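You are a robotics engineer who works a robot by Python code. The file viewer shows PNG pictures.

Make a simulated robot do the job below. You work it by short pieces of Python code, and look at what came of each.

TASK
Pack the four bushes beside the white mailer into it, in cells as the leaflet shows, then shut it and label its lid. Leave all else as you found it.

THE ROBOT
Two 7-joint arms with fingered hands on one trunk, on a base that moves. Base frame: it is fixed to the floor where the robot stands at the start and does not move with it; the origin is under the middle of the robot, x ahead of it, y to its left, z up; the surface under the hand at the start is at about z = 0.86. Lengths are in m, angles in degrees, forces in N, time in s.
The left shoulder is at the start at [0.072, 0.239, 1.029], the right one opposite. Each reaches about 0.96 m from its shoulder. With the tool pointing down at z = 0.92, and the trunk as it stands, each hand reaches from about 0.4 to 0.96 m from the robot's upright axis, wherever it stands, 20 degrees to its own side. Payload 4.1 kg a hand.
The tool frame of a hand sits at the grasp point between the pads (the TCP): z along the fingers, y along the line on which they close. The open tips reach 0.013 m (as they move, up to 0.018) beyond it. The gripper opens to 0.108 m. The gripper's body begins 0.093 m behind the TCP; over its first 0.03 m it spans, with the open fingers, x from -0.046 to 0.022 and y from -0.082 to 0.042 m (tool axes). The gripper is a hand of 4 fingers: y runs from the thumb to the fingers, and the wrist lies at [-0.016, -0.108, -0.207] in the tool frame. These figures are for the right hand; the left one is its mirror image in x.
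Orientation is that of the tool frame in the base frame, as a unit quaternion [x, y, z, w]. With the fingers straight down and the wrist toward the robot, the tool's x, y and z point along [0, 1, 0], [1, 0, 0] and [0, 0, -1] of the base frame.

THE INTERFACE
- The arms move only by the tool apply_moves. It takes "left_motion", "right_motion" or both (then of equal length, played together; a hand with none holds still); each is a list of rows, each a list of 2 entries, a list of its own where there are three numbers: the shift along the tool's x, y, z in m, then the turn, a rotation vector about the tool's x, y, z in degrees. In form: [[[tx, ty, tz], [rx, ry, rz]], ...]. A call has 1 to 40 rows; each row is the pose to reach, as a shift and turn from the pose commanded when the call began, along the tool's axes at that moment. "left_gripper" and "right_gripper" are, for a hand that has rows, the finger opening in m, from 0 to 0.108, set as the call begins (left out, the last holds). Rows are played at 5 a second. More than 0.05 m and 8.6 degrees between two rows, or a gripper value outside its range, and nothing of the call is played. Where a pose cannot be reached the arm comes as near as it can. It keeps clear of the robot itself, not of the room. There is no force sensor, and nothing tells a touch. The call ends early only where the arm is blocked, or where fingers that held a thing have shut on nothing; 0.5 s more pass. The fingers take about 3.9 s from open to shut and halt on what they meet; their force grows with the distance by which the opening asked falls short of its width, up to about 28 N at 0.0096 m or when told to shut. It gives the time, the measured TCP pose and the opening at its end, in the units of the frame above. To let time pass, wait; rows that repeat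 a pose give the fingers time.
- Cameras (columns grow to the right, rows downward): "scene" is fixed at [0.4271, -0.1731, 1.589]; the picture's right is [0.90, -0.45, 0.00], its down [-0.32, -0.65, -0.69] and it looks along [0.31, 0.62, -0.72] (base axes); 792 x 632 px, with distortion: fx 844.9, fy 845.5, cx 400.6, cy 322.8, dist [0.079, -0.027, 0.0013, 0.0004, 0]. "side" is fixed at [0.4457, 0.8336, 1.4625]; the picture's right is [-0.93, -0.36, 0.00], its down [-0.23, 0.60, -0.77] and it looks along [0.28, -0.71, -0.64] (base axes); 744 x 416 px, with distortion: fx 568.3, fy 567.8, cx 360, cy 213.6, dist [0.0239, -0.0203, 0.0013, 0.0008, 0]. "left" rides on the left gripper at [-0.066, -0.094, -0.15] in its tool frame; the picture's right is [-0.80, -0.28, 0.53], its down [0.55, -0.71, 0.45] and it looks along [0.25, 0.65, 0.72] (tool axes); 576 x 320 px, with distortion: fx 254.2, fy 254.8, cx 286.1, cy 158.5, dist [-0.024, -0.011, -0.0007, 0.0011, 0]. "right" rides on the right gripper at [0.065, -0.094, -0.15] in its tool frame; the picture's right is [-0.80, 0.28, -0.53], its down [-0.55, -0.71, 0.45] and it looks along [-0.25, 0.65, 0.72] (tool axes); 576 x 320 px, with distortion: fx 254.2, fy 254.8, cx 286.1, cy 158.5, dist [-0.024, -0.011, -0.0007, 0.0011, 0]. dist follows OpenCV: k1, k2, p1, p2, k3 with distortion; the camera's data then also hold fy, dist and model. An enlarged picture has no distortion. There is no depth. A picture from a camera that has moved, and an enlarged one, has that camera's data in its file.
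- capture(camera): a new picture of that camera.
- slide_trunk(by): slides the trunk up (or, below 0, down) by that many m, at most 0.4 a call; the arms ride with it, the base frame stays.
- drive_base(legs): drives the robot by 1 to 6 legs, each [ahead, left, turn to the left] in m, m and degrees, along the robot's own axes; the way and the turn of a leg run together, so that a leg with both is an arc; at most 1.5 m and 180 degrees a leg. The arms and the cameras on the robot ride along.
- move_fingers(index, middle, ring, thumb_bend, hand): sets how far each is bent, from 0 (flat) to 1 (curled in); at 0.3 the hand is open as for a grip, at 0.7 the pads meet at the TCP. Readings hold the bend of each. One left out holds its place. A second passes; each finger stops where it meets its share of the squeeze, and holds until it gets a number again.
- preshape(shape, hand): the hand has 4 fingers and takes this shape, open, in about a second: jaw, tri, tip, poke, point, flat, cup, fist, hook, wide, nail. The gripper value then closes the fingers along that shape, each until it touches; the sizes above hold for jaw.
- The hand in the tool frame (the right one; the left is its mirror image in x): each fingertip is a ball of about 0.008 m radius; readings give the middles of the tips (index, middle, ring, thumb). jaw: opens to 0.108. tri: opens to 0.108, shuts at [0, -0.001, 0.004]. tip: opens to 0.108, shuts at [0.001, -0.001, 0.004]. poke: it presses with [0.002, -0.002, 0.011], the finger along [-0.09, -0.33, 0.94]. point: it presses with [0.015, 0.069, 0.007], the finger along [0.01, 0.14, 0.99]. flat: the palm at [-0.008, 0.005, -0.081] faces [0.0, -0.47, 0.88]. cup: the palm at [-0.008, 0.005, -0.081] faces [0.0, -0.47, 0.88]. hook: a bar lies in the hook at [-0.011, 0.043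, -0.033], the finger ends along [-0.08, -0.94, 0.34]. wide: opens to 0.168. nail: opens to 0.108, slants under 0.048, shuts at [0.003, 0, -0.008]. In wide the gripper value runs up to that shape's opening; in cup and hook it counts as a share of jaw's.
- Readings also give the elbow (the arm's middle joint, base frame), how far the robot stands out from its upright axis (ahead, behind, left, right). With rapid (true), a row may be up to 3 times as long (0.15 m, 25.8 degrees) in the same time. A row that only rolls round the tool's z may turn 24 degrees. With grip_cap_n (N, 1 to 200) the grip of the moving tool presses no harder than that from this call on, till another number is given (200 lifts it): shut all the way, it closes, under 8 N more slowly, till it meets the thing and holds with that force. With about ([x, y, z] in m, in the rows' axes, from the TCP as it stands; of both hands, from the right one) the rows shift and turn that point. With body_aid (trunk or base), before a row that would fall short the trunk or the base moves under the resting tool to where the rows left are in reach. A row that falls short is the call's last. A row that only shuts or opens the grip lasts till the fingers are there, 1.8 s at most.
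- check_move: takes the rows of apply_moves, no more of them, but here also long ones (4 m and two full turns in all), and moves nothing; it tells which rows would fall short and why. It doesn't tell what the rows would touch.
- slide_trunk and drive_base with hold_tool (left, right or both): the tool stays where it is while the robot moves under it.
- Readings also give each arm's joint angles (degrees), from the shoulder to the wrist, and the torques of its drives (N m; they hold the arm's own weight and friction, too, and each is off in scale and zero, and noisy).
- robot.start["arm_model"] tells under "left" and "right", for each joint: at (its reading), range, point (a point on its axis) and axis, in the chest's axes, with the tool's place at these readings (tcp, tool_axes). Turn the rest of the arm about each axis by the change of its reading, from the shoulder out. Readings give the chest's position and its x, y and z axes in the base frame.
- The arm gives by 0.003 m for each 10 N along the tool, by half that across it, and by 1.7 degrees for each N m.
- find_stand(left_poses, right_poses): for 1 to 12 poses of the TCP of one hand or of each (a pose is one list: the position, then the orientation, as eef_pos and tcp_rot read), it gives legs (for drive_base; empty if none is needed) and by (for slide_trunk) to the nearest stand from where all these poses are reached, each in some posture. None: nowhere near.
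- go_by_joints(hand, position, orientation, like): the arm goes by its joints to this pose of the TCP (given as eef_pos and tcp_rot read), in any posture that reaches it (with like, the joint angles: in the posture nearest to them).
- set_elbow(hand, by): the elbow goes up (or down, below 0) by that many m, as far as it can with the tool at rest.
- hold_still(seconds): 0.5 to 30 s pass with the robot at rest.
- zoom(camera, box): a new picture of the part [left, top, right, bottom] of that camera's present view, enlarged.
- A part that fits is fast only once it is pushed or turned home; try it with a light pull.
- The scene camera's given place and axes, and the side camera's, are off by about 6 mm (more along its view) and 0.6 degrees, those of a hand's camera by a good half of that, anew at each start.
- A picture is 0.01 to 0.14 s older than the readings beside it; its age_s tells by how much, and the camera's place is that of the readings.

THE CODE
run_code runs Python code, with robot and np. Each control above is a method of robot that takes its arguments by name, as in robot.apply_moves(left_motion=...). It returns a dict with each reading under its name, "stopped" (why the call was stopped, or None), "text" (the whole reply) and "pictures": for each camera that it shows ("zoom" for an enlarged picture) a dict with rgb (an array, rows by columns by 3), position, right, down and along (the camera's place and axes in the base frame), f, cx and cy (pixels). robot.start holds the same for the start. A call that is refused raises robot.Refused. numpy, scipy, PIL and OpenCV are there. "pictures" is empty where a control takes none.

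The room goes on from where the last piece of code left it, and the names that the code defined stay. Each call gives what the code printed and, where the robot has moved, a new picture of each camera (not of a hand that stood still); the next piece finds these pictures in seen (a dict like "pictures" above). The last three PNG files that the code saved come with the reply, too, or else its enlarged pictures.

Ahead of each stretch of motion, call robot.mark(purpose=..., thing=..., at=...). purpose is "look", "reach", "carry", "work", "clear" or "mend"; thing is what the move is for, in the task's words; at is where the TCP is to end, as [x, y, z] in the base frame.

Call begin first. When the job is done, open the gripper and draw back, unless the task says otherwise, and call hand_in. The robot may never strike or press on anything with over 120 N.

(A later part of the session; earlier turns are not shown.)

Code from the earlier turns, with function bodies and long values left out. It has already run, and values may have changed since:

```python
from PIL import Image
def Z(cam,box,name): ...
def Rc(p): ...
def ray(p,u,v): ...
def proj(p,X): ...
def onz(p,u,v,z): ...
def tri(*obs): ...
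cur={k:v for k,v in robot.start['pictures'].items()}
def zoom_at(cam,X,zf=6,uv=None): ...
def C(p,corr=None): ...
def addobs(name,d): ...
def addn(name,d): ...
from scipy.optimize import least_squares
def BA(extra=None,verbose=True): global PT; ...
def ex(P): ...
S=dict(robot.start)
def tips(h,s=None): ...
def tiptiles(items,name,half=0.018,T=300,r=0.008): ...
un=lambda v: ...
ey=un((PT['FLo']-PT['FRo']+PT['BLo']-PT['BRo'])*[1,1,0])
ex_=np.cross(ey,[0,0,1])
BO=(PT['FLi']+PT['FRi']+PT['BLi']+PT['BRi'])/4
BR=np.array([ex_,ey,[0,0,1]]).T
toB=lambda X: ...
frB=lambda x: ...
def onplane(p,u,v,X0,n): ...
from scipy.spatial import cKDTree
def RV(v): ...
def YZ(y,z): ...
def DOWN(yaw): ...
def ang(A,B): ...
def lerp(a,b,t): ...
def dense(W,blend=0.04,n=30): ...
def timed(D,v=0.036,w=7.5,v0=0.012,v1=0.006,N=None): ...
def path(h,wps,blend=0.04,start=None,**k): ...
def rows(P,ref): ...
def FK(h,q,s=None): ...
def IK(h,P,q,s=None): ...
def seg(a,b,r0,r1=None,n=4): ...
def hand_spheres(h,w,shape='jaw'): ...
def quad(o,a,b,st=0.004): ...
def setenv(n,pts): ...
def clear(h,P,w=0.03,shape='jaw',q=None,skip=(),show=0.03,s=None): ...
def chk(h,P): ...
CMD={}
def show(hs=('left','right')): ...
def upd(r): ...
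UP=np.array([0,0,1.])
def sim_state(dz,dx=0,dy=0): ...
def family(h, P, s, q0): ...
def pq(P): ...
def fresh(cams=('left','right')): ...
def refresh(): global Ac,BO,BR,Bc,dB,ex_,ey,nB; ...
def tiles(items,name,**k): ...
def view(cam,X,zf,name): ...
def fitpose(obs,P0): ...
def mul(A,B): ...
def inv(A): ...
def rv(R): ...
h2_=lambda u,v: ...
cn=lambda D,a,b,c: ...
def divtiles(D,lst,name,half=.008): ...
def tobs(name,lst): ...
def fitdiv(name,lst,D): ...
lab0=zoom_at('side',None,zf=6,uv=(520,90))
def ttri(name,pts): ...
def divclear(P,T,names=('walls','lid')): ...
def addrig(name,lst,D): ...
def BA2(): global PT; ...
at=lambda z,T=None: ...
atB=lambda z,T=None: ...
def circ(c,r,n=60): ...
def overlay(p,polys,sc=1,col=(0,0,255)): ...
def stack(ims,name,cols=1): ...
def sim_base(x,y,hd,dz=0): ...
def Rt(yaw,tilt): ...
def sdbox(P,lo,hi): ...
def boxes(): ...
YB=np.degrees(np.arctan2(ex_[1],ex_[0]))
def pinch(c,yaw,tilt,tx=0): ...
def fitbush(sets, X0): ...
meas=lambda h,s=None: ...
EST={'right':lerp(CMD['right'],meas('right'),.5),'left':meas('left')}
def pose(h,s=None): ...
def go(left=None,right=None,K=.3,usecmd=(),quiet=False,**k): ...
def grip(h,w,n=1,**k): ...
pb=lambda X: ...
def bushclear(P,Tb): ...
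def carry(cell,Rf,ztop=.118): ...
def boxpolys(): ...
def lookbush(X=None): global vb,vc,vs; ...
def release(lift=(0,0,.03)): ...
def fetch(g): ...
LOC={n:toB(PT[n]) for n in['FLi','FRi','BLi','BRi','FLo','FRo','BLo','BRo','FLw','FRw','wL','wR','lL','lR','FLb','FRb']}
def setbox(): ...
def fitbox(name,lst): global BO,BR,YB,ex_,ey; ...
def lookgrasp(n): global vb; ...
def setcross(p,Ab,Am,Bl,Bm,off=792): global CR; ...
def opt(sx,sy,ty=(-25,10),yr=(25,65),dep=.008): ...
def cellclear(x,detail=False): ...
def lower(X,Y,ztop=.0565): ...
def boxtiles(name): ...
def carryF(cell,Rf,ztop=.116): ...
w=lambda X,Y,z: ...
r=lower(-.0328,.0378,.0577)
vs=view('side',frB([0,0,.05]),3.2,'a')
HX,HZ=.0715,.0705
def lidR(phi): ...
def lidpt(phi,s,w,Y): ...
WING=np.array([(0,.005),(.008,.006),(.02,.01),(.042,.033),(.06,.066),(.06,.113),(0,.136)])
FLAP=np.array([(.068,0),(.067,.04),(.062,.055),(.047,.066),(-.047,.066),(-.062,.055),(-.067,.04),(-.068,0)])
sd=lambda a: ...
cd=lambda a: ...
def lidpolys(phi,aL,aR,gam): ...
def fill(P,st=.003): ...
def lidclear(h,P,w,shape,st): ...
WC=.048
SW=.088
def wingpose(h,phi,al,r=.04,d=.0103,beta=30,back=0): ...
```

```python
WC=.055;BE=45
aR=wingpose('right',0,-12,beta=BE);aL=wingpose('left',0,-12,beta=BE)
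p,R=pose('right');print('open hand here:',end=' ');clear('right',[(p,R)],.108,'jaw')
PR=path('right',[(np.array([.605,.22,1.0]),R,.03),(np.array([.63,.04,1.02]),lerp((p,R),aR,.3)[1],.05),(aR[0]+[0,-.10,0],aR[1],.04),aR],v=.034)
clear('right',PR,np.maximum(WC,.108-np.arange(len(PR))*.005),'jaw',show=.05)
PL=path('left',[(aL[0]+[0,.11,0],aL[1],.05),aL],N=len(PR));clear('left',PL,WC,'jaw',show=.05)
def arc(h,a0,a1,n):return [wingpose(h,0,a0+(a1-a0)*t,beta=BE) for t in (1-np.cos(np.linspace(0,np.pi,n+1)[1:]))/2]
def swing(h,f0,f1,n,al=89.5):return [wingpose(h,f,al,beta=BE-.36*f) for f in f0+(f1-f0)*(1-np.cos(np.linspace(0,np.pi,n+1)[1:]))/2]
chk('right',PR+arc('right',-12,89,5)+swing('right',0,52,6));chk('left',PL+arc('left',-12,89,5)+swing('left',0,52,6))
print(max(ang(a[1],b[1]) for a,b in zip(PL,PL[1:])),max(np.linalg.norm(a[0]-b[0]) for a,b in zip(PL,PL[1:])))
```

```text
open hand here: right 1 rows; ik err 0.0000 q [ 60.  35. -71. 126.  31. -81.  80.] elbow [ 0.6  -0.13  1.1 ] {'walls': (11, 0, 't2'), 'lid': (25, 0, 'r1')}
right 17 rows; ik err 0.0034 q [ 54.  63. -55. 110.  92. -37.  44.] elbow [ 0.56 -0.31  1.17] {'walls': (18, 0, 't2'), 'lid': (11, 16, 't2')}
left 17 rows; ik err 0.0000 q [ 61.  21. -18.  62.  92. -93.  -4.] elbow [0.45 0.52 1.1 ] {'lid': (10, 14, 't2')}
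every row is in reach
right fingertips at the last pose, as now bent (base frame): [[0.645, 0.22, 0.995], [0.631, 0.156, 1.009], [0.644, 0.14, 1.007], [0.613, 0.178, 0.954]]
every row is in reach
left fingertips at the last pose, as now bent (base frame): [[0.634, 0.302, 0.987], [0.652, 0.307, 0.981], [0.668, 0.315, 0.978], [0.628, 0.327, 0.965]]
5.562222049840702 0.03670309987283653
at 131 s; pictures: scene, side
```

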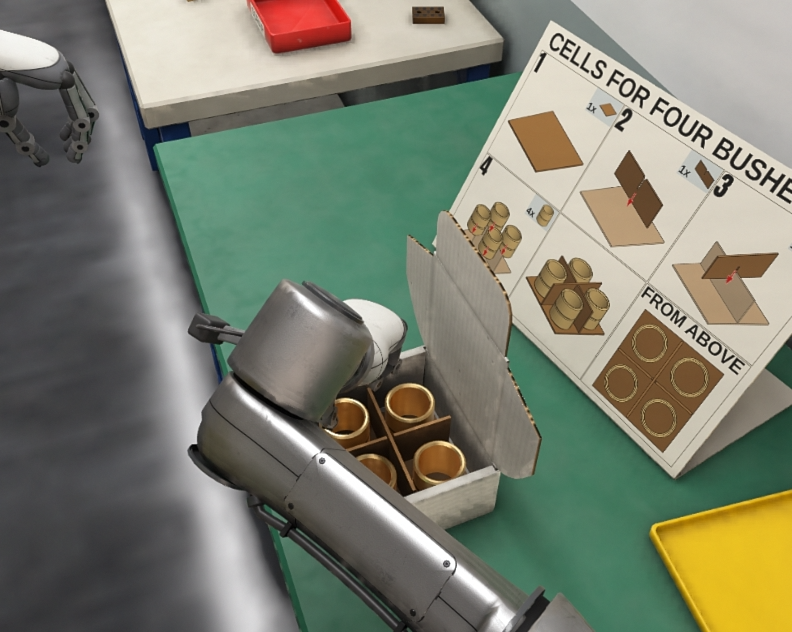

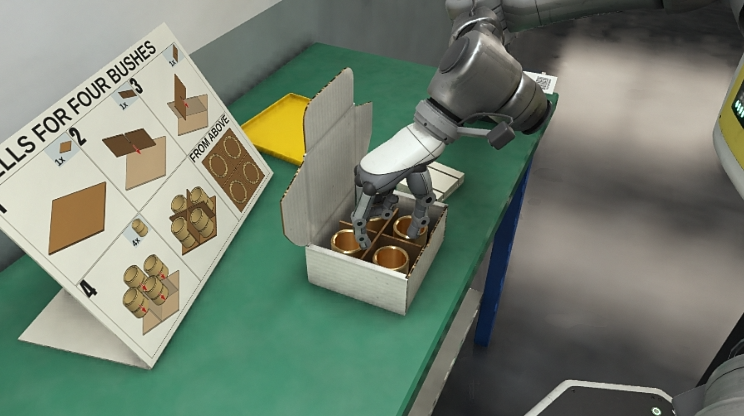

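```python
robot.mark(purpose='reach',thing="the mailer's side wings",at=aR[0].tolist())
upd(robot.preshape(shape='jaw',hand='right'))
go(left=PL,right=PR,lg=WC,rg=WC,grip_cap_n=15)
for h in('left','right'):print(h,np.round(toB(tips(h))*1000,1))
```

```text
STOPPED stopped in row 8 (right hand): the arm was blocked; the commanded pose is now the measured one clock: 134.4
left_eef_pos: [0.6148, 0.5571, 1.0272]
left_tcp_rot: [0.81, 0.545, -0.198, 0.084]
left_gripper_width: 0.0525
left_shape: jaw
left_bend: [0.5, 0.5, 0.5, 0.51]
left_fingertips: [[-0.0093, 0.0348, 0.0038], [0.0088, 0.0352, 0.004], [0.0283, 0.0365, -0.0004], [0.0029, -0.0342, 0.0034]]
left_joint angles: [35.7, 48.5, -6.2, 105.0, 85.5, -93.5, 11.0]
left_joint torques: [21.77, 10.45, 7.43, 3.32, -0.2, 0.8, 0.01]
left_elbow: [0.2667, 0.6789, 1.0538]
right_eef_pos: [0.6205, 0.1139, 1.0164]
right_tcp_rot: [0.444, 0.888, 0.073, -0.098]
right_gripper_width: 0.0549
right_shape: jaw
right_bend
left [0.6148 0.5571 1.0272] err [-148.1  222.6    4.5] [19.79 -7.35 18.36] w 0.0525 q [35.7, 48.5, -6.2, 105.0, 85.5, -93.5, 11.0] 
   tips [[-0.0093, 0.0348, 0.0038], [0.0088, 0.0352, 0.004], [0.0283, 0.0365, -0.0004], [0.0029, -0.0342, 0.0034]] tq [21.77, 10.45, 7.43, 3.32, -0.2, 0.8, 0.01]
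right [0.6205 0.1139 1.0164] err [-132.1  -50.9   -6.3] [-23.77 -20.28   0.26] w 0.0549 q [28.5, 44.5, -24.5, 144.6, 48.3, -91.0, 52.3] 
   tips [[0.008, 0.0352, 0.0039], [-0.0099, 0.0349, 0.0045], [-0.0283, 0.036, 0.0005], [-0.0029, -0.0352, 0.0032]] tq [11.99, 5.56, 8.8, 2.88, -1.35, 0.99, -0.02]
left [[-13.6 277.2 164.8]
 [ -8.3 292.7 157.1]
 [ -0.8 310.8 153. ]
 [-75.  311.1 165.6]]
right [[  10.8 -114.4  156. ]
 [  21.8 -127.7  151.2]
 [  34.8 -141.4  150.7]
 [ -36.1 -167.8  151.1]]
at 134 s; pictures: scene, right, left, side
```

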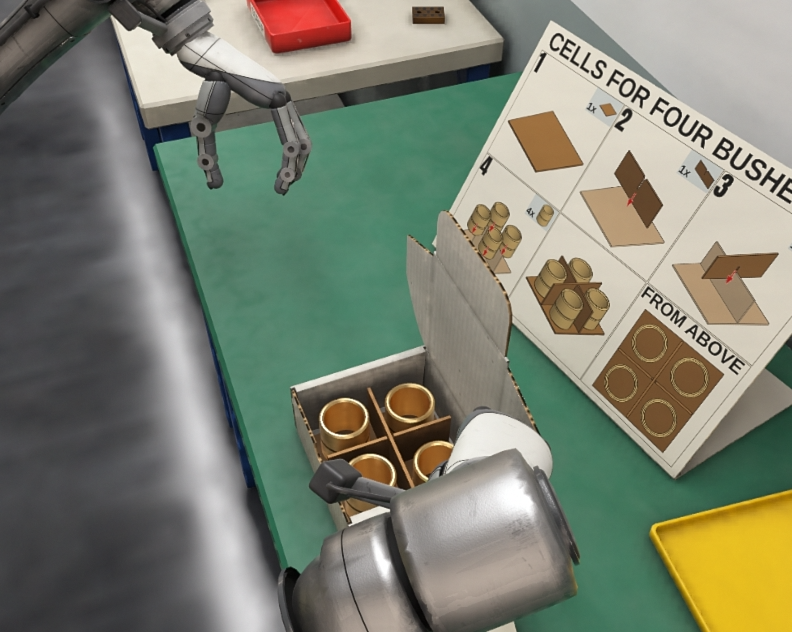

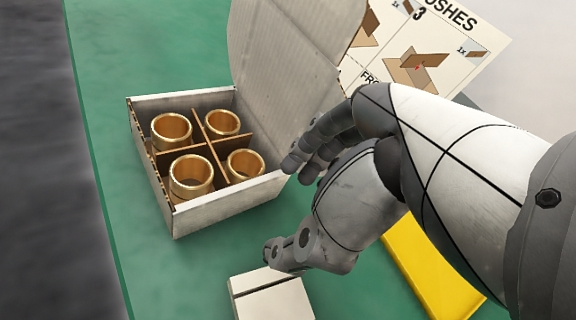

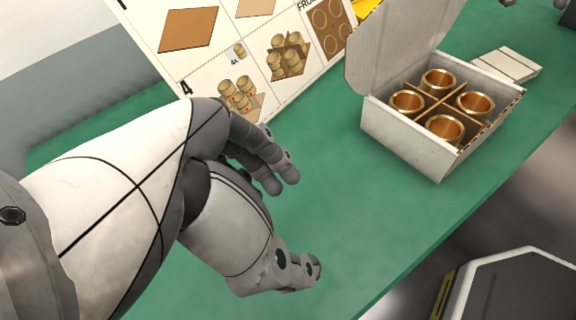

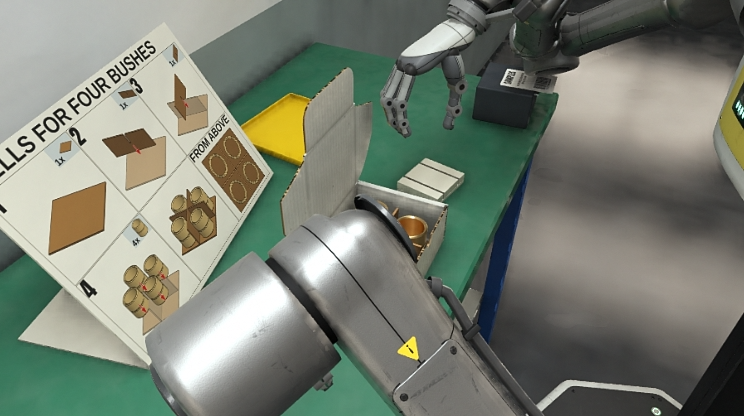

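```python
print(S['right_elbow'],S['chest position'],S['robot x, y, heading']);print(FK('right',S['right_joint angles'])[2])
va=zoom_at('side',None,zf=4,uv=(525,70));Image.fromarray(va['rgb']).save('a.png')
lab2=zoom_at('side',None,zf=6,uv=(520,90));stack([Image.fromarray(lab0['rgb']),Image.fromarray(lab2['rgb'])],'b',2)
```

```text
[0.4849, -0.2728, 1.0034] [0.1053, 0.1268, 1.2293] [0.0991, 0.1211, 14.6]
[[ 0.2123 -0.0185  1.2298]
 [ 0.2408 -0.0863  1.2324]
 [ 0.3074 -0.1484  1.1625]
 [ 0.4866 -0.273   1.0037]
 [ 0.5125 -0.1804  1.0577]
 [ 0.5639 -0.0112  1.2106]
 [ 0.5858  0.018   1.1696]]
at 134 s; pictures: a.png, b.png
```

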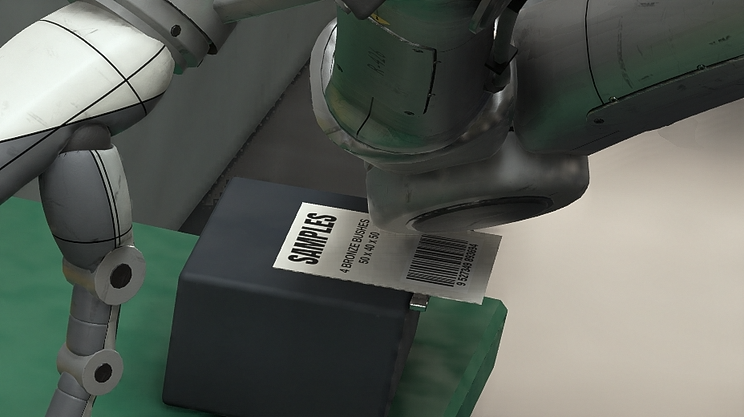

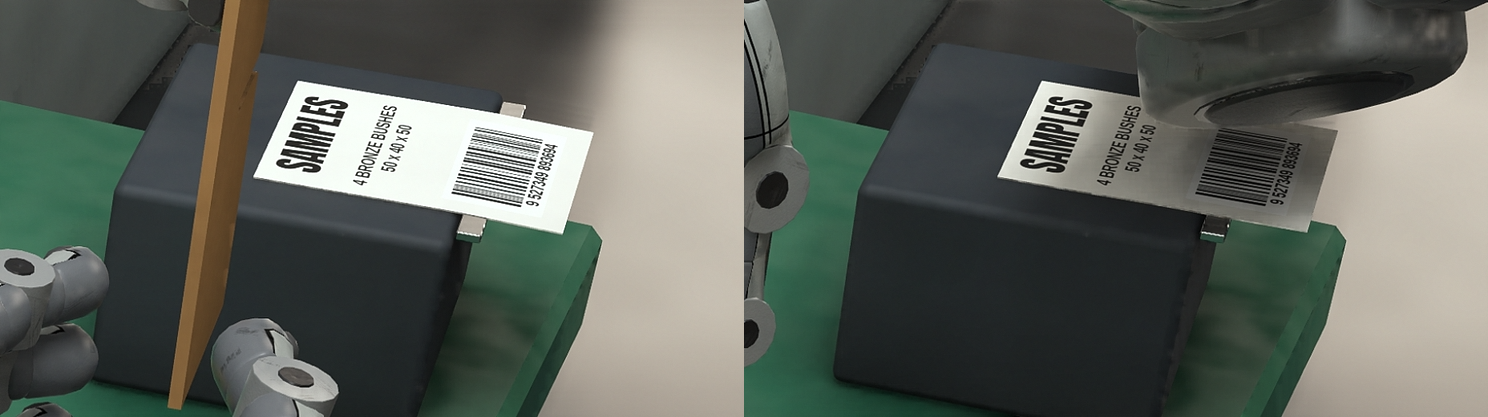

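```python
def resync(hs=('left','right')):
    for h in hs:EST[h]=CMD[h]=meas(h)
robot.mark(purpose='mend',thing='right elbow off the label dispenser',at=(meas('right')[0]+UP*.13).tolist())
upd(robot.slide_trunk(by=.13));resync();print(S['right_elbow'],S['right_joint angles'],S['right_joint torques'],S['trunk travel left (down, up)'])
lab2=zoom_at('side',None,zf=6,uv=(520,90));stack([Image.fromarray(lab0['rgb']),Image.fromarray(lab2['rgb'])],'b',2)
p,R=pose('right')
PR=path('right',[(np.array([.70,.04,1.13]),lerp((p,R),aR,.4)[1],.04),(aR[0]+[0.005,-.08,.04],aR[1],.04),aR],v=.03)
q=clear('right',PR,WC,'jaw',show=.08);clear('right',arc('right',-12,89,8)+swing('right',0,52,8),WC,q=q,skip=['lid'],show=.1)
PL=path('left',[(aL[0]+[0,.11,.03],aL[1],.05),aL],N=len(PR));q=clear('left',PL,WC,'jaw',show=.08);clear('left',arc('left',-12,89,8)+swing('left',0,52,8),WC,q=q,skip=['lid'],show=.1)
q=S['right_joint angles']
for P in PR:q,e=IK('right',P,q);print(np.round(q),np.round(FK('right',q)[2][3],2))
chk('right',PR);chk('left',PL)
```

```text
[0.4864, -0.2739, 1.136] [28.7, 44.4, -24.9, 144.6, 48.2, -91.2, 52.6] [19.36, 5.45, 9.43, 3.5, -1.35, 0.85, 0.07] [-0.866, 0.074]
right 13 rows; ik err 0.0000 q [ 27.  31. -18. 100.  70. -65.  26.] elbow [ 0.47 -0.21  1.08] {'lid': (11, 12, 't2')}
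right 16 rows; ik err 0.0000 q [  4.  30. -29. 120.  57. -31.  -7.] elbow [ 0.33 -0.25  1.02] {'walls': (15, 15, 't2'), 'disp': (52, 15, 'forearm'), 'table': (86, 15, 't2')}
left 13 rows; ik err 0.0000 q [ 58.  16. -20.  46.  89. -87. -21.] elbow [0.45 0.49 1.2 ] {'lid': (10, 10, 't2')}
left 16 rows; ik err 0.0000 q [ 24.  19. -10.  89.  97. -79. -49.] elbow [0.27 0.52 1.04] {'walls': (15, 15, 't2'), 'leaflet': (97, 0, 'palm'), 'table': (86, 15, 't2')}
[ 28.  45. -23. 142.  51. -89.  50.] [ 0.48 -0.28  1.13]
[ 26.  46. -19. 139.  55. -86.  47.] [ 0.47 -0.29  1.13]
[ 24.  47. -15. 135.  60. -82.  42.] [ 0.46 -0.31  1.13]
[ 22.  48. -11. 130.  66. -79.  38.] [ 0.46 -0.31  1.13]
[ 22.  47. -10. 123.  70. -76.  33.] [ 0.46 -0.31  1.13]
[ 23.  44. -10. 116.  74. -73.  30.] [ 0.46 -0.29  1.12]
[ 24.  41. -11. 110.  76. -71.  27.] [ 0.46 -0.27  1.11]
[ 25.  38. -12. 105.  77. -70.  25.] [ 0.47 -0.26  1.1 ]
[ 26.  36. -14. 103.  75. -68.  24.] [ 0.47 -0.24  1.09]
[ 26.  34. -16. 102.  73. -67.  25.] [ 0.47 -0.23  1.09]
[ 27.  32. -17. 101.  72. -66.  25.] [ 0.47 -0.22  1.08]
[ 27.  32. -18. 101.  71. -66.  25.] [ 0.47 -0.21  1.08]
[ 27.  31. -18. 100.  70. -65.  26.] [ 0.47 -0.21  1.08]
every row is in reach
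right fingertips at the last pose, as now bent (base frame): [[0.777, 0.191, 1.027], [0.784, 0.181, 1.014], [0.794, 0.169, 1.004], [0.725, 0.144, 1.019]]
every row is in reach
left fingertips at the last pose, as now bent (base frame): [[0.782, 0.304, 1.028], [0.791, 0.314, 1.016], [0.803, 0.325, 1.005], [0.737, 0.359, 1.02]]
at 136 s; pictures: scene, right, left, side, b.png
```

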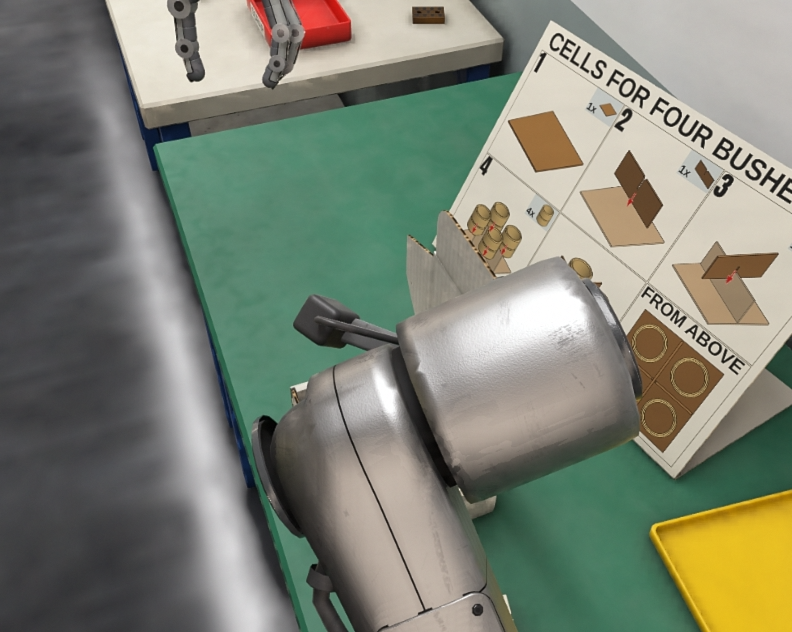

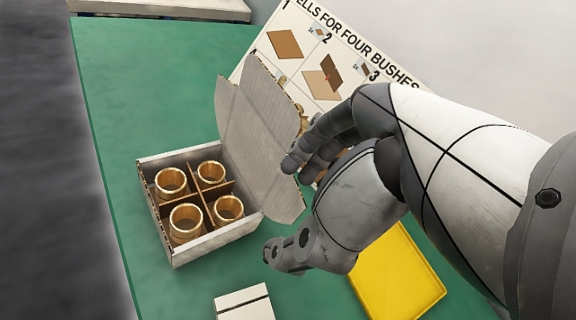

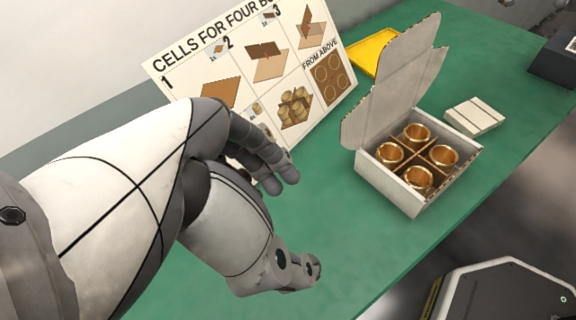

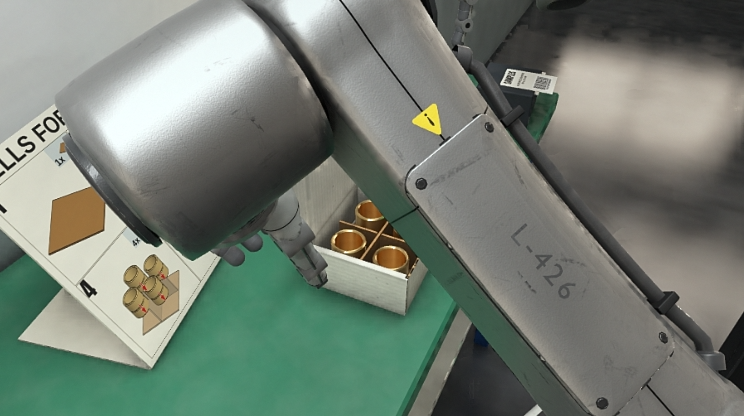

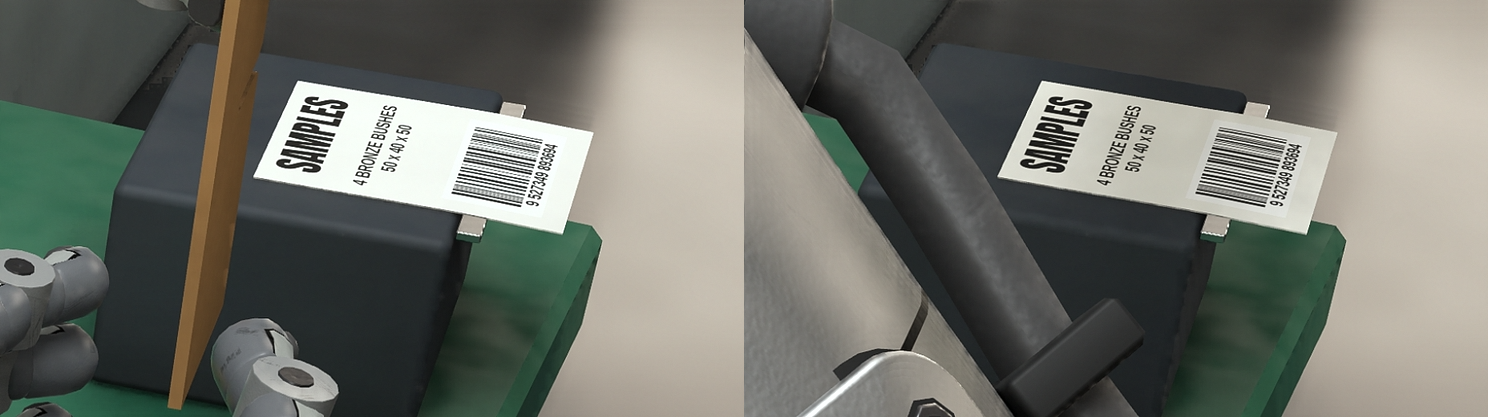

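```python
setenv('disp',[quad([.49,-.199,.86],[.112,0,0],[0,0,.072]),quad([.49,-.199,.932],[.112,0,0],[0,-.115,0]),quad([.458,-.204,.942],[.1,0,0],[0,-.076,0]),quad([.49,-.199,.86],[0,-.115,0],[0,0,.072])])
robot.mark(purpose='reach',thing="the mailer's side wings",at=aR[0].tolist())
go(left=PL,right=PR)
for h in('left','right'):print(h,np.round(toB(tips(h))*1000,1),S[h+'_elbow'])
```

```text
left [0.7618 0.335  1.0255] err [-1.1  0.5  2.8] [ 0.07 -0.4   0.05] w 0.0525 q [56.5, 16.5, -19.2, 50.7, 87.4, -87.9, -18.2] 
   tips [[-0.0093, 0.0348, 0.0038], [0.0088, 0.0352, 0.004], [0.0283, 0.0365, -0.0004], [0.0029, -0.0342, 0.0034]] tq [29.35, 4.96, 4.65, 6.7, 0.75, 0.33, -0.06]
right [0.7518 0.1625 1.0227] err [-0.8 -2.3 -0. ] [ 0.23 -0.04  0.18] w 0.0549 q [26.4, 31.5, -17.8, 101.6, 70.5, -65.4, 25.9] 
   tips [[0.008, 0.0352, 0.0039], [-0.0099, 0.0349, 0.0045], [-0.0283, 0.036, 0.0005], [-0.0029, -0.0352, 0.0032]] tq [24.54, 4.97, 9.4, 5.82, -0.39, 1.13, 0.06]
left [[139.1  56.  167.5]
 [147.4  65.6 154.6]
 [159.1  77.9 143.9]
 [ 91.1 106.4 159.1]] [0.4412, 0.4997, 1.1873]
right [[ 140.   -56.9  165.7]
 [ 147.5  -66.6  152.6]
 [ 158.4  -78.2  142.4]
 [  90.6 -107.7  158.4]] [0.4704, -0.2117, 1.0799]
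at 140 s; pictures: scene, right, left, side
```

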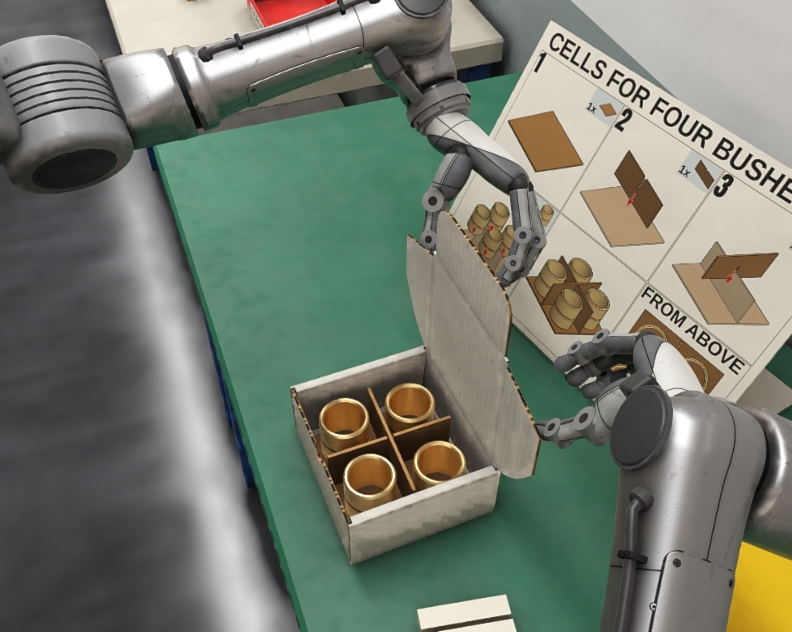

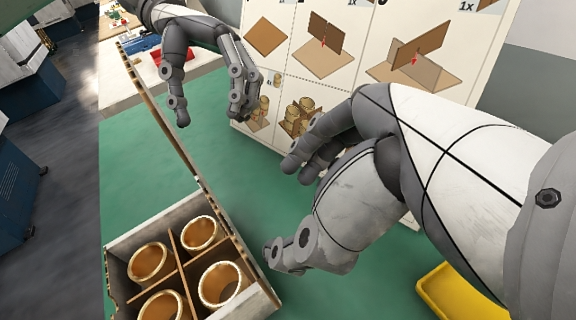

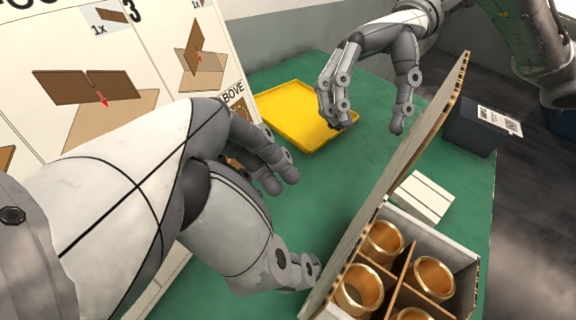

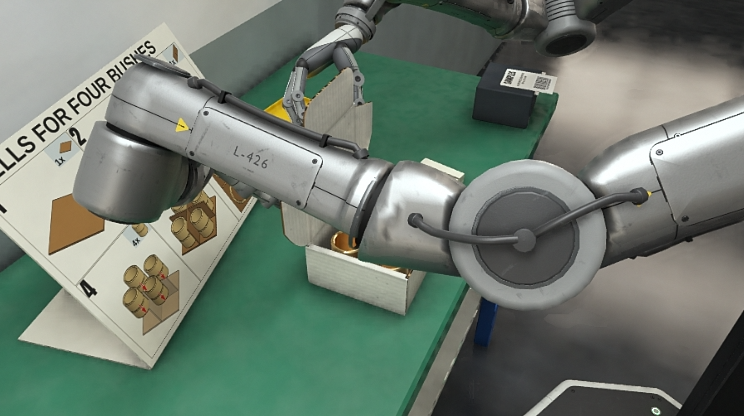

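```python
def wp(h,phi,al,s,r=.042,beta=45,d=.0103):
    global SW
    SW=s;return wingpose(h,phi,al,r=r,beta=beta,d=d)
PR=timed(dense([pose('right'),wp('right',0,-8,.044)]+[wp('right',0,a,.044) for a in(5,15,25,35,45)],.01),v=.01,v0=.008,v1=.005)
PL=path('left',[wp('left',0,-14,.044)],N=len(PR))
clear('right',PR,WC,skip=['lid']);clear('left',PL,WC)
robot.mark(purpose='work',thing="the mailer's right wing",at=wp('right',0,90,.07)[0].tolist())
go(right=PR,left=PL)
def looklid(st,cams=('scene','side','right','left'),zf=dict(scene=2.2,side=1.8,right=1,left=1)):
    global LV
    fresh();LV={};ims=[]
    for c in cams:
        LV[c]=zoom_at(c,frB([.02,0,.14]),zf=zf[c]) if zf[c]>1 else cur[c]
        ims.append(overlay(LV[c],lidpolys(*st),{'scene':1,'side':1.06,'left':1.37,'right':1.37}[c]))
    stack(ims[:2],'a',2)
    if len(ims)>2:stack(ims[2:],'b',2)
looklid((0,0,45,0))
```

```text
right 9 rows; ik err 0.0000 q [ 21.  29. -20. 104.  66. -62.  25.] elbow [ 0.44 -0.21  1.05] {}
left 9 rows; ik err 0.0000 q [ 62.  13. -20.  30.  88. -86. -32.] elbow [0.47 0.46 1.21] {'lid': (11, 0, 't2')}
left [0.7635 0.3361 0.9796] err [-1.2  0.5  0.9] [ 0.22 -0.22 -0.05] w 0.0525 q [58.7, 13.6, -19.5, 37.9, 86.8, -85.9, -27.8] 
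   tips [[-0.0093, 0.0348, 0.0038], [0.0088, 0.0352, 0.004], [0.0283, 0.0365, -0.0004], [0.0029, -0.0342, 0.0034]] tq [29.9, 4.7, 3.49, 6.58, 0.8, 0.15, -0.09]
right [0.7133 0.1655 0.9797] err [ 1.4 -1.8  1. ] [ 0.14 -0.12  0.06] w 0.0556 q [20.1, 30.0, -19.9, 105.1, 66.7, -62.2, 24.9] 
   tips [[0.008, 0.0352, 0.0039], [-0.0099, 0.0349, 0.0045], [-0.0283, 0.036, 0.0005], [-0.0028, -0.036, 0.0029]] tq [20.34, 3.19, 7.27, 6.58, 0.25, 1.01, 0.09]
at 143 s; pictures: scene, right, left, side, a.png, b.png
```

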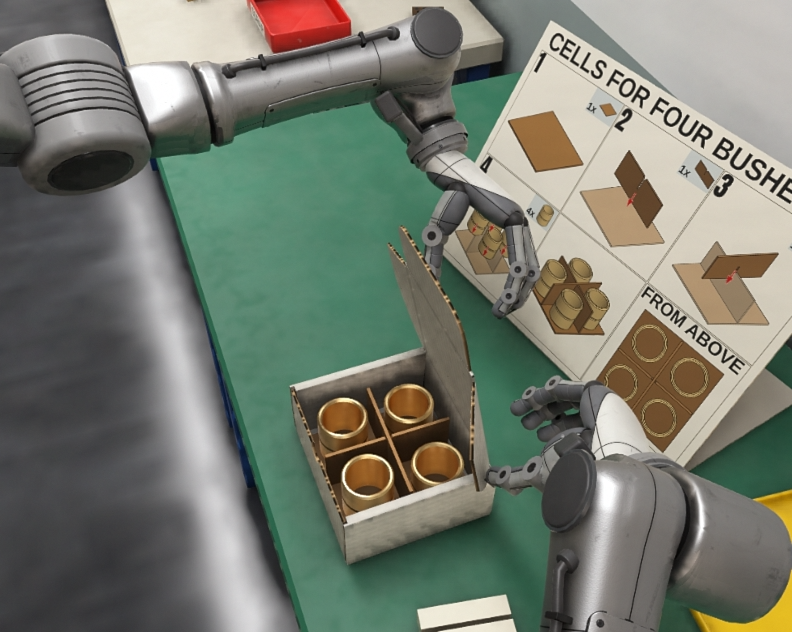

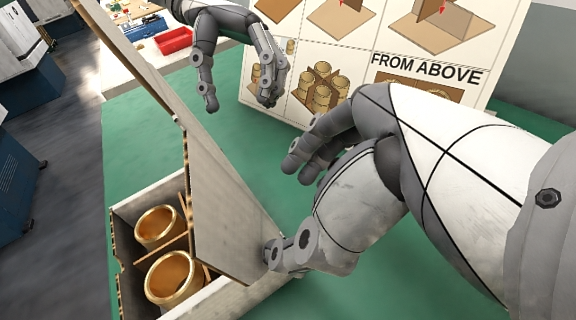

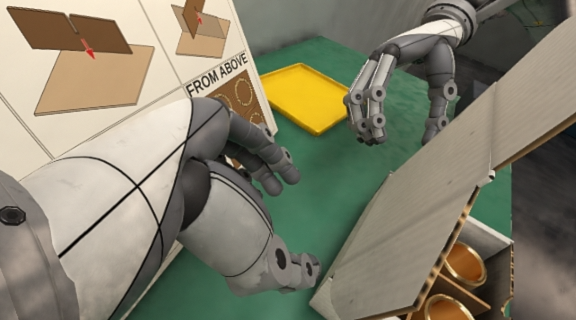

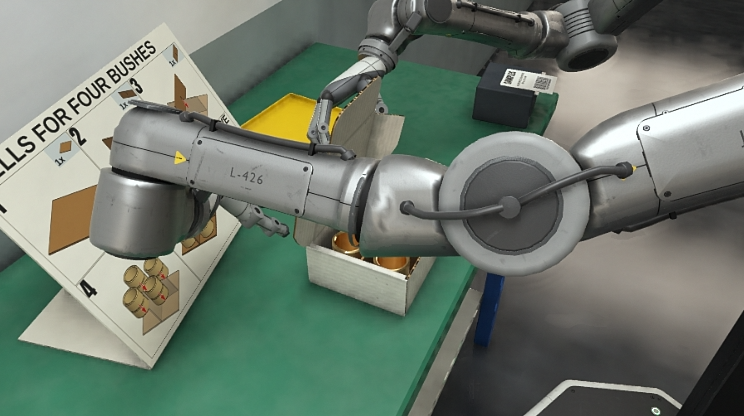

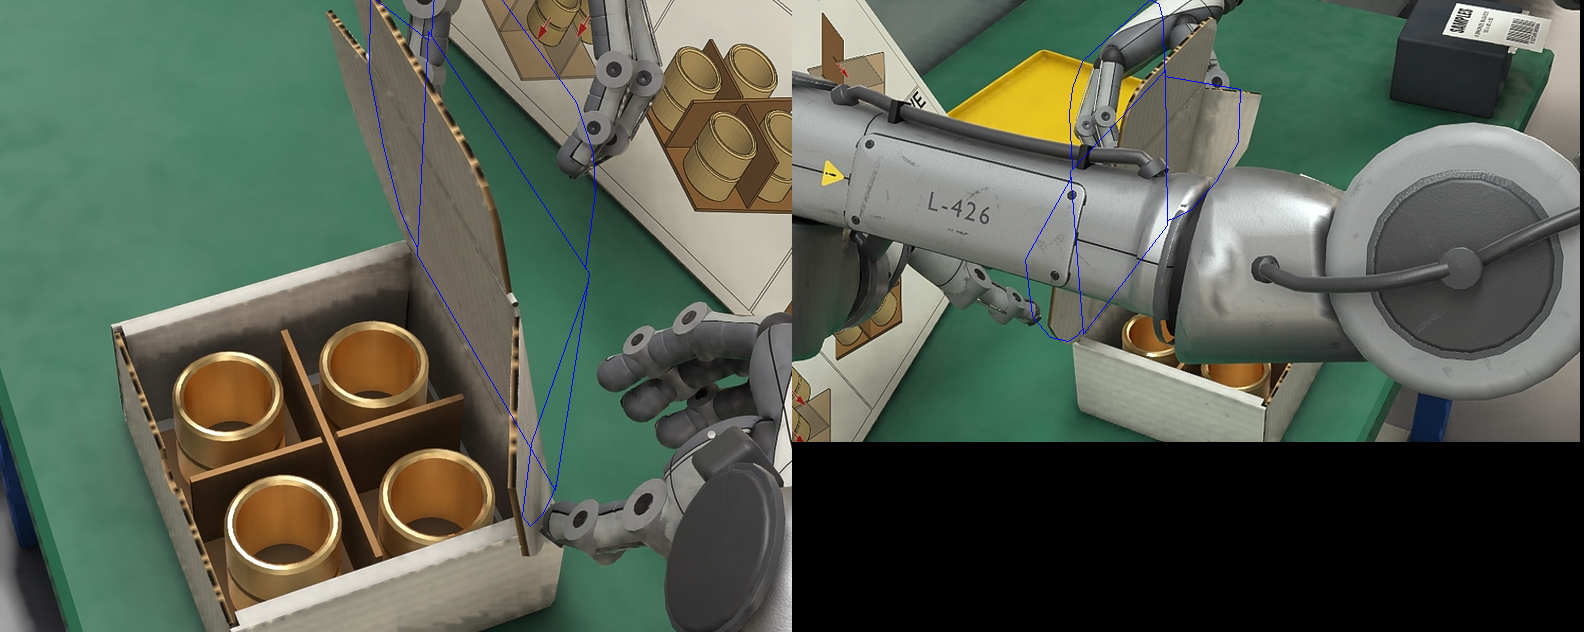

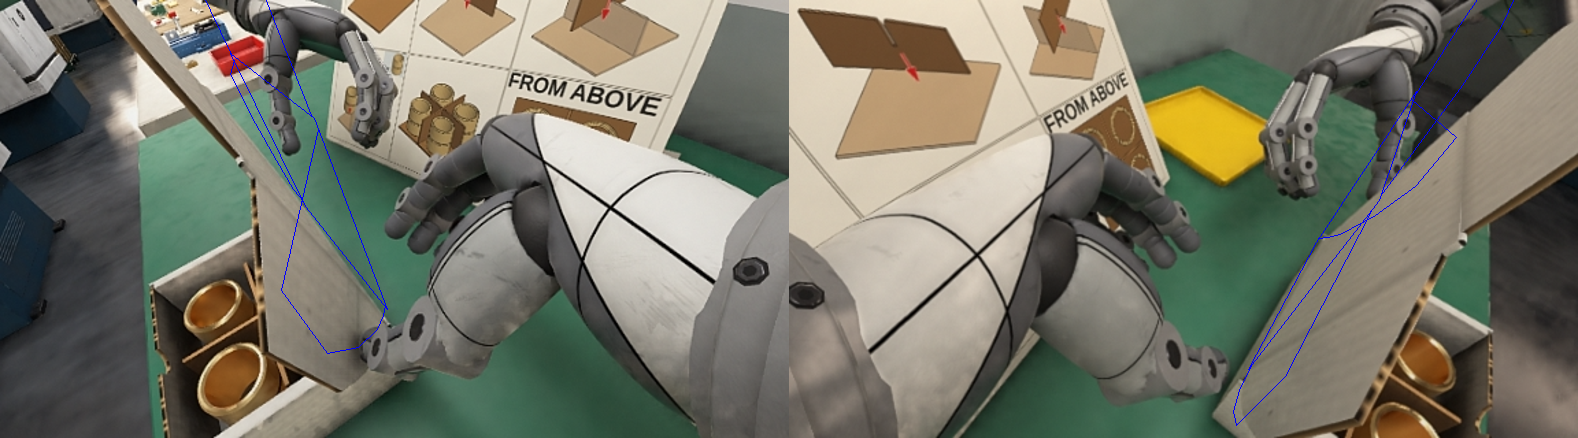

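```python
ST=[11,0,37,0]
def lidnamed(n,st):
    phi,aL,aR,g=st
    if isinstance(n,tuple):return lidpt(phi,.141+n[1]*cd(g),n[1]*sd(g),n[0])
    if n in('wL','wR'):
        sg,a=(1,aL) if n=='wL' else(-1,aR);return lidpt(phi,.1133,.0595*sd(a),sg*(.071+.0595*cd(a)))
    if n in('lL','lR'):return lidpt(phi,.141,0,.071 if n=='lL' else -.071)
    return frB(LOC[n])
def setframe(x,y,yb):
    global BO,BR,ex_,ey,YB
    BO=np.array([x,y,.86]);YB=yb;BR=RV([0,0,yb]);ex_,ey=BR[:,0],BR[:,1]
def fitlid(obs):
    global ST
    rs=[(k,)+ray(C(p),u,v) for k,p,u,v in obs];x0=np.r_[BO[:2],YB,ST]
    def f(k):
        setframe(*k[:3]);return np.r_[np.concatenate([np.cross(lidnamed(n,k[3:])-o,d) for n,o,d in rs])*1000,(k-x0)*[50,50,.05,.002,.002,.002,.002]]
    s=least_squares(f,x0,x_scale=[.001,.001,.3,1,1,1,1]);f(s.x);ST=list(s.x[3:]);setbox()
    setenv('lid',[fill(p) for p in lidpolys(*ST)])
    print('box',BO,round(YB,2),'phi,aL,aR,gam',np.round(ST,1),np.round(np.linalg.norm(s.fun[:-7].reshape(-1,3),axis=1),1))
def lidtiles(lst,name='t30',half=.016):tiles([(c,str(n),lidnamed(n,ST)) for c,n in lst],name,half=half)
HX=.072
vc=LV['scene']
fitlid([('FLo',vc,112,325),('FRo',vc,231,628),('BLo',vc,406,240),('lR',vc,513,300),('wL',vc,328,12),('wR',vc,513,487),('FLo',LV['side'],(1267-792)/1.06,405/1.06),('wR',LV['side'],(1261-792)/1.06,93/1.06)])
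```

```text
box [0.6372 0.2571 0.86  ] -4.61 phi,aL,aR,gam [11.1 -0.1 28.4  0. ] [1.2 1.3 1.8 1.8 0.3 0.3 2.3 1.7]
at 143 s; pictures: none, as the robot has not moved
```

```python
PR=timed(dense([pose('right')]+[wp('right',f,a,s,r=.045) for f,a,s in((10,40,.05),(8,52,.053),(6,64,.056))],.01),v=.006,v0=.005,v1=.004)
PL=path('left',[wp('left',0,-4,.046,r=.043)],N=len(PR))
go(right=PR,left=PL)
ST=[6,0,64,0]
LST=[('scene','FLo'),('scene','FRo'),('scene','BLi'),('side','FLo'),('scene','lR'),('scene','lL'),('scene','wL'),('scene','wR'),('right','wR'),('left','wL'),('side','wR'),('right','lR')]
lidtiles(LST)
```

```text
left [0.7589 0.3389 0.9816] err [1.3 1.1 0.9] [0.05 0.07 0.06] w 0.0525 q [58.4, 14.0, -19.5, 38.6, 87.0, -87.1, -27.9] 
   tips [[-0.0093, 0.0348, 0.0038], [0.0088, 0.0352, 0.004], [0.0283, 0.0365, -0.0004], [0.0029, -0.0342, 0.0034]] tq [28.93, 4.91, 3.29, 6.99, 0.63, 0.21, 0.0]
right [0.6904 0.1744 0.9908] err [ 1.5 -1.3  1.2] [-0.17 -0.17  0.15] w 0.0564 q [16.5, 29.1, -21.4, 113.0, 57.5, -60.6, 28.1] 
   tips [[0.008, 0.0352, 0.0039], [-0.0099, 0.0349, 0.0045], [-0.0283, 0.036, 0.0005], [-0.004, -0.0378, 0.0035]] tq [19.9, 3.14, 7.78, 6.4, -0.31, 1.42, 0.11]
at 146 s; pictures: scene, right, left, side, t30.png
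```

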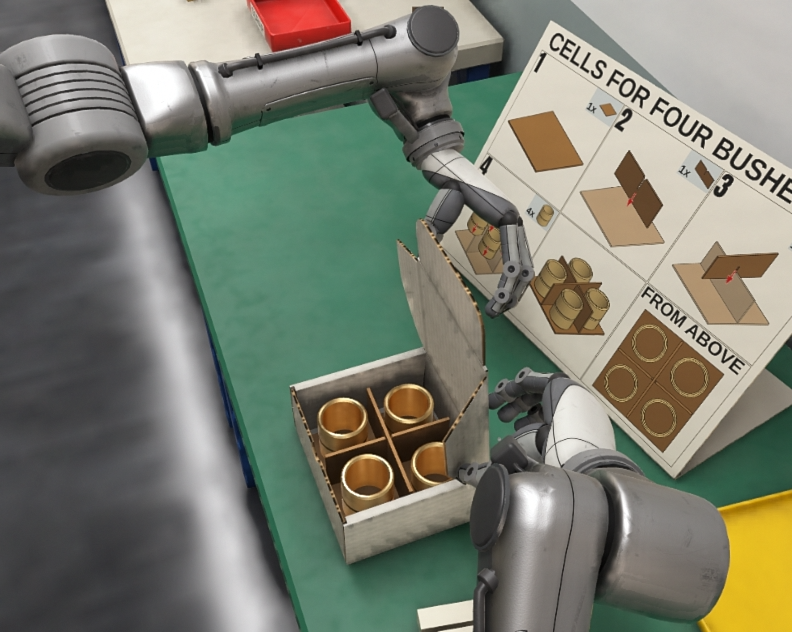

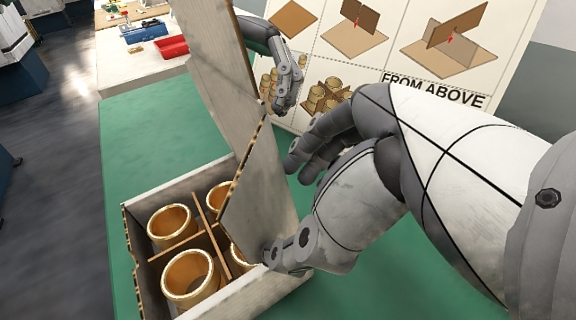

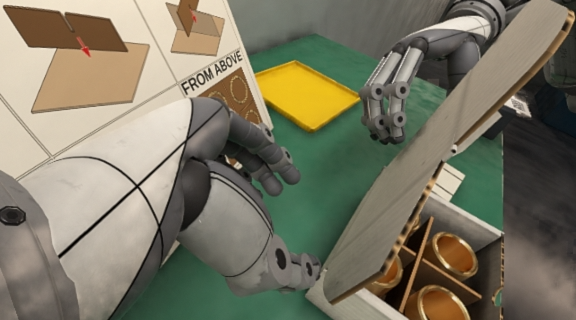

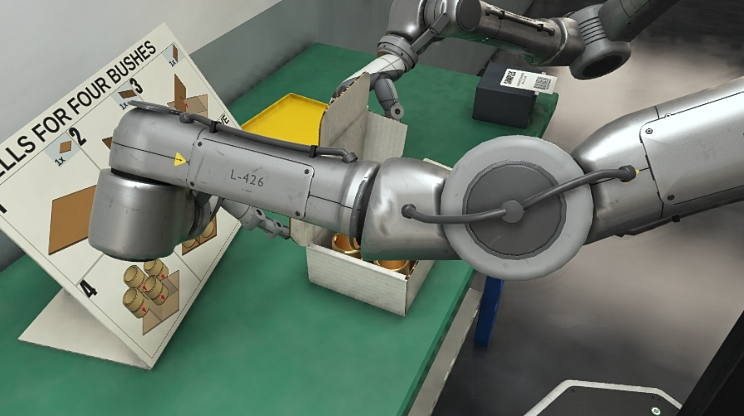

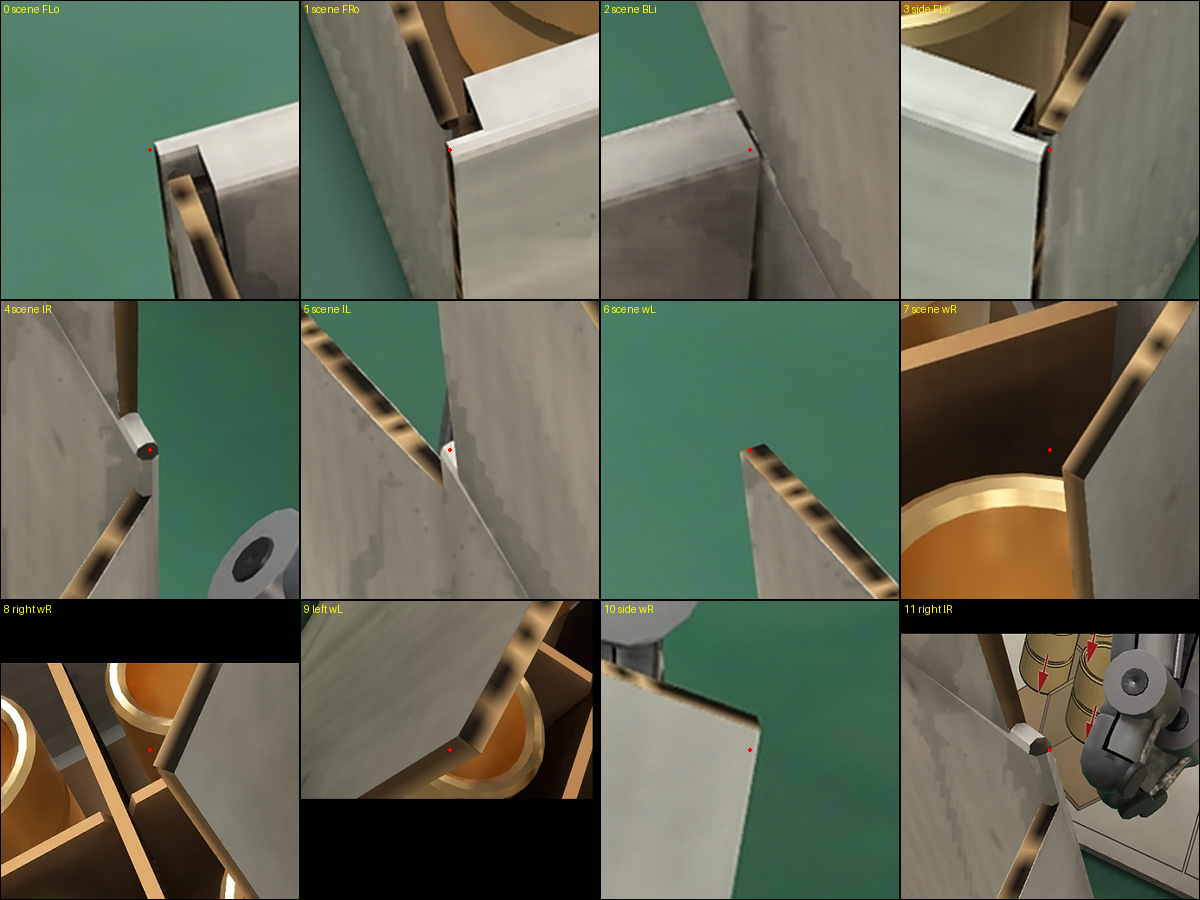

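```python
fitlid(tobs('t30',[('FLo',(156,143)),('FRo',(448,147)),('BLi',(756,153)),('FLo',(1044,149)),('lR',(147,451)),('wL',(753,449)),('wR',(1072,474)),('wR',(163,770)),('wL',(469,745)),('wR',(760,727)),('lR',(1039,746))]))
PL=timed(dense([pose('left')]+[wp('left',6,a,s,r=r,d=.0095) for a,s,r in((0,.044,.043),(15,.045,.044),(30,.048,.045),(45,.052,.045),(64,.056,.045))],.01),v=.007,v0=.005,v1=.004)
robot.mark(purpose='work',thing="the mailer's left wing",at=wp('left',6,90,.07)[0].tolist())
go(left=PL)
ST[1]=61
lidtiles(LST)
```

```text
box [0.6371 0.2569 0.86  ] -5.03 phi,aL,aR,gam [ 6.1  1.2 60.3  0. ] [0.3 0.5 0.1 0.2 0.6 0.9 0.2 0.6 1.5 0.7 1.2]
left [0.7013 0.3306 0.9907] err [-0.1  2.8  1.1] [ 0.15 -0.1   0.03] w 0.0557 q [41.8, 19.9, -19.9, 74.1, 86.1, -84.8, -15.3] 
   tips [[-0.0093, 0.0348, 0.0038], [0.0088, 0.0352, 0.004], [0.0283, 0.0365, -0.0004], [0.0041, -0.0355, 0.0027]] tq [23.72, 2.48, 3.86, 6.77, 1.02, 0.01, 0.09]
at 148 s; pictures: scene, left, side, t30.png
```

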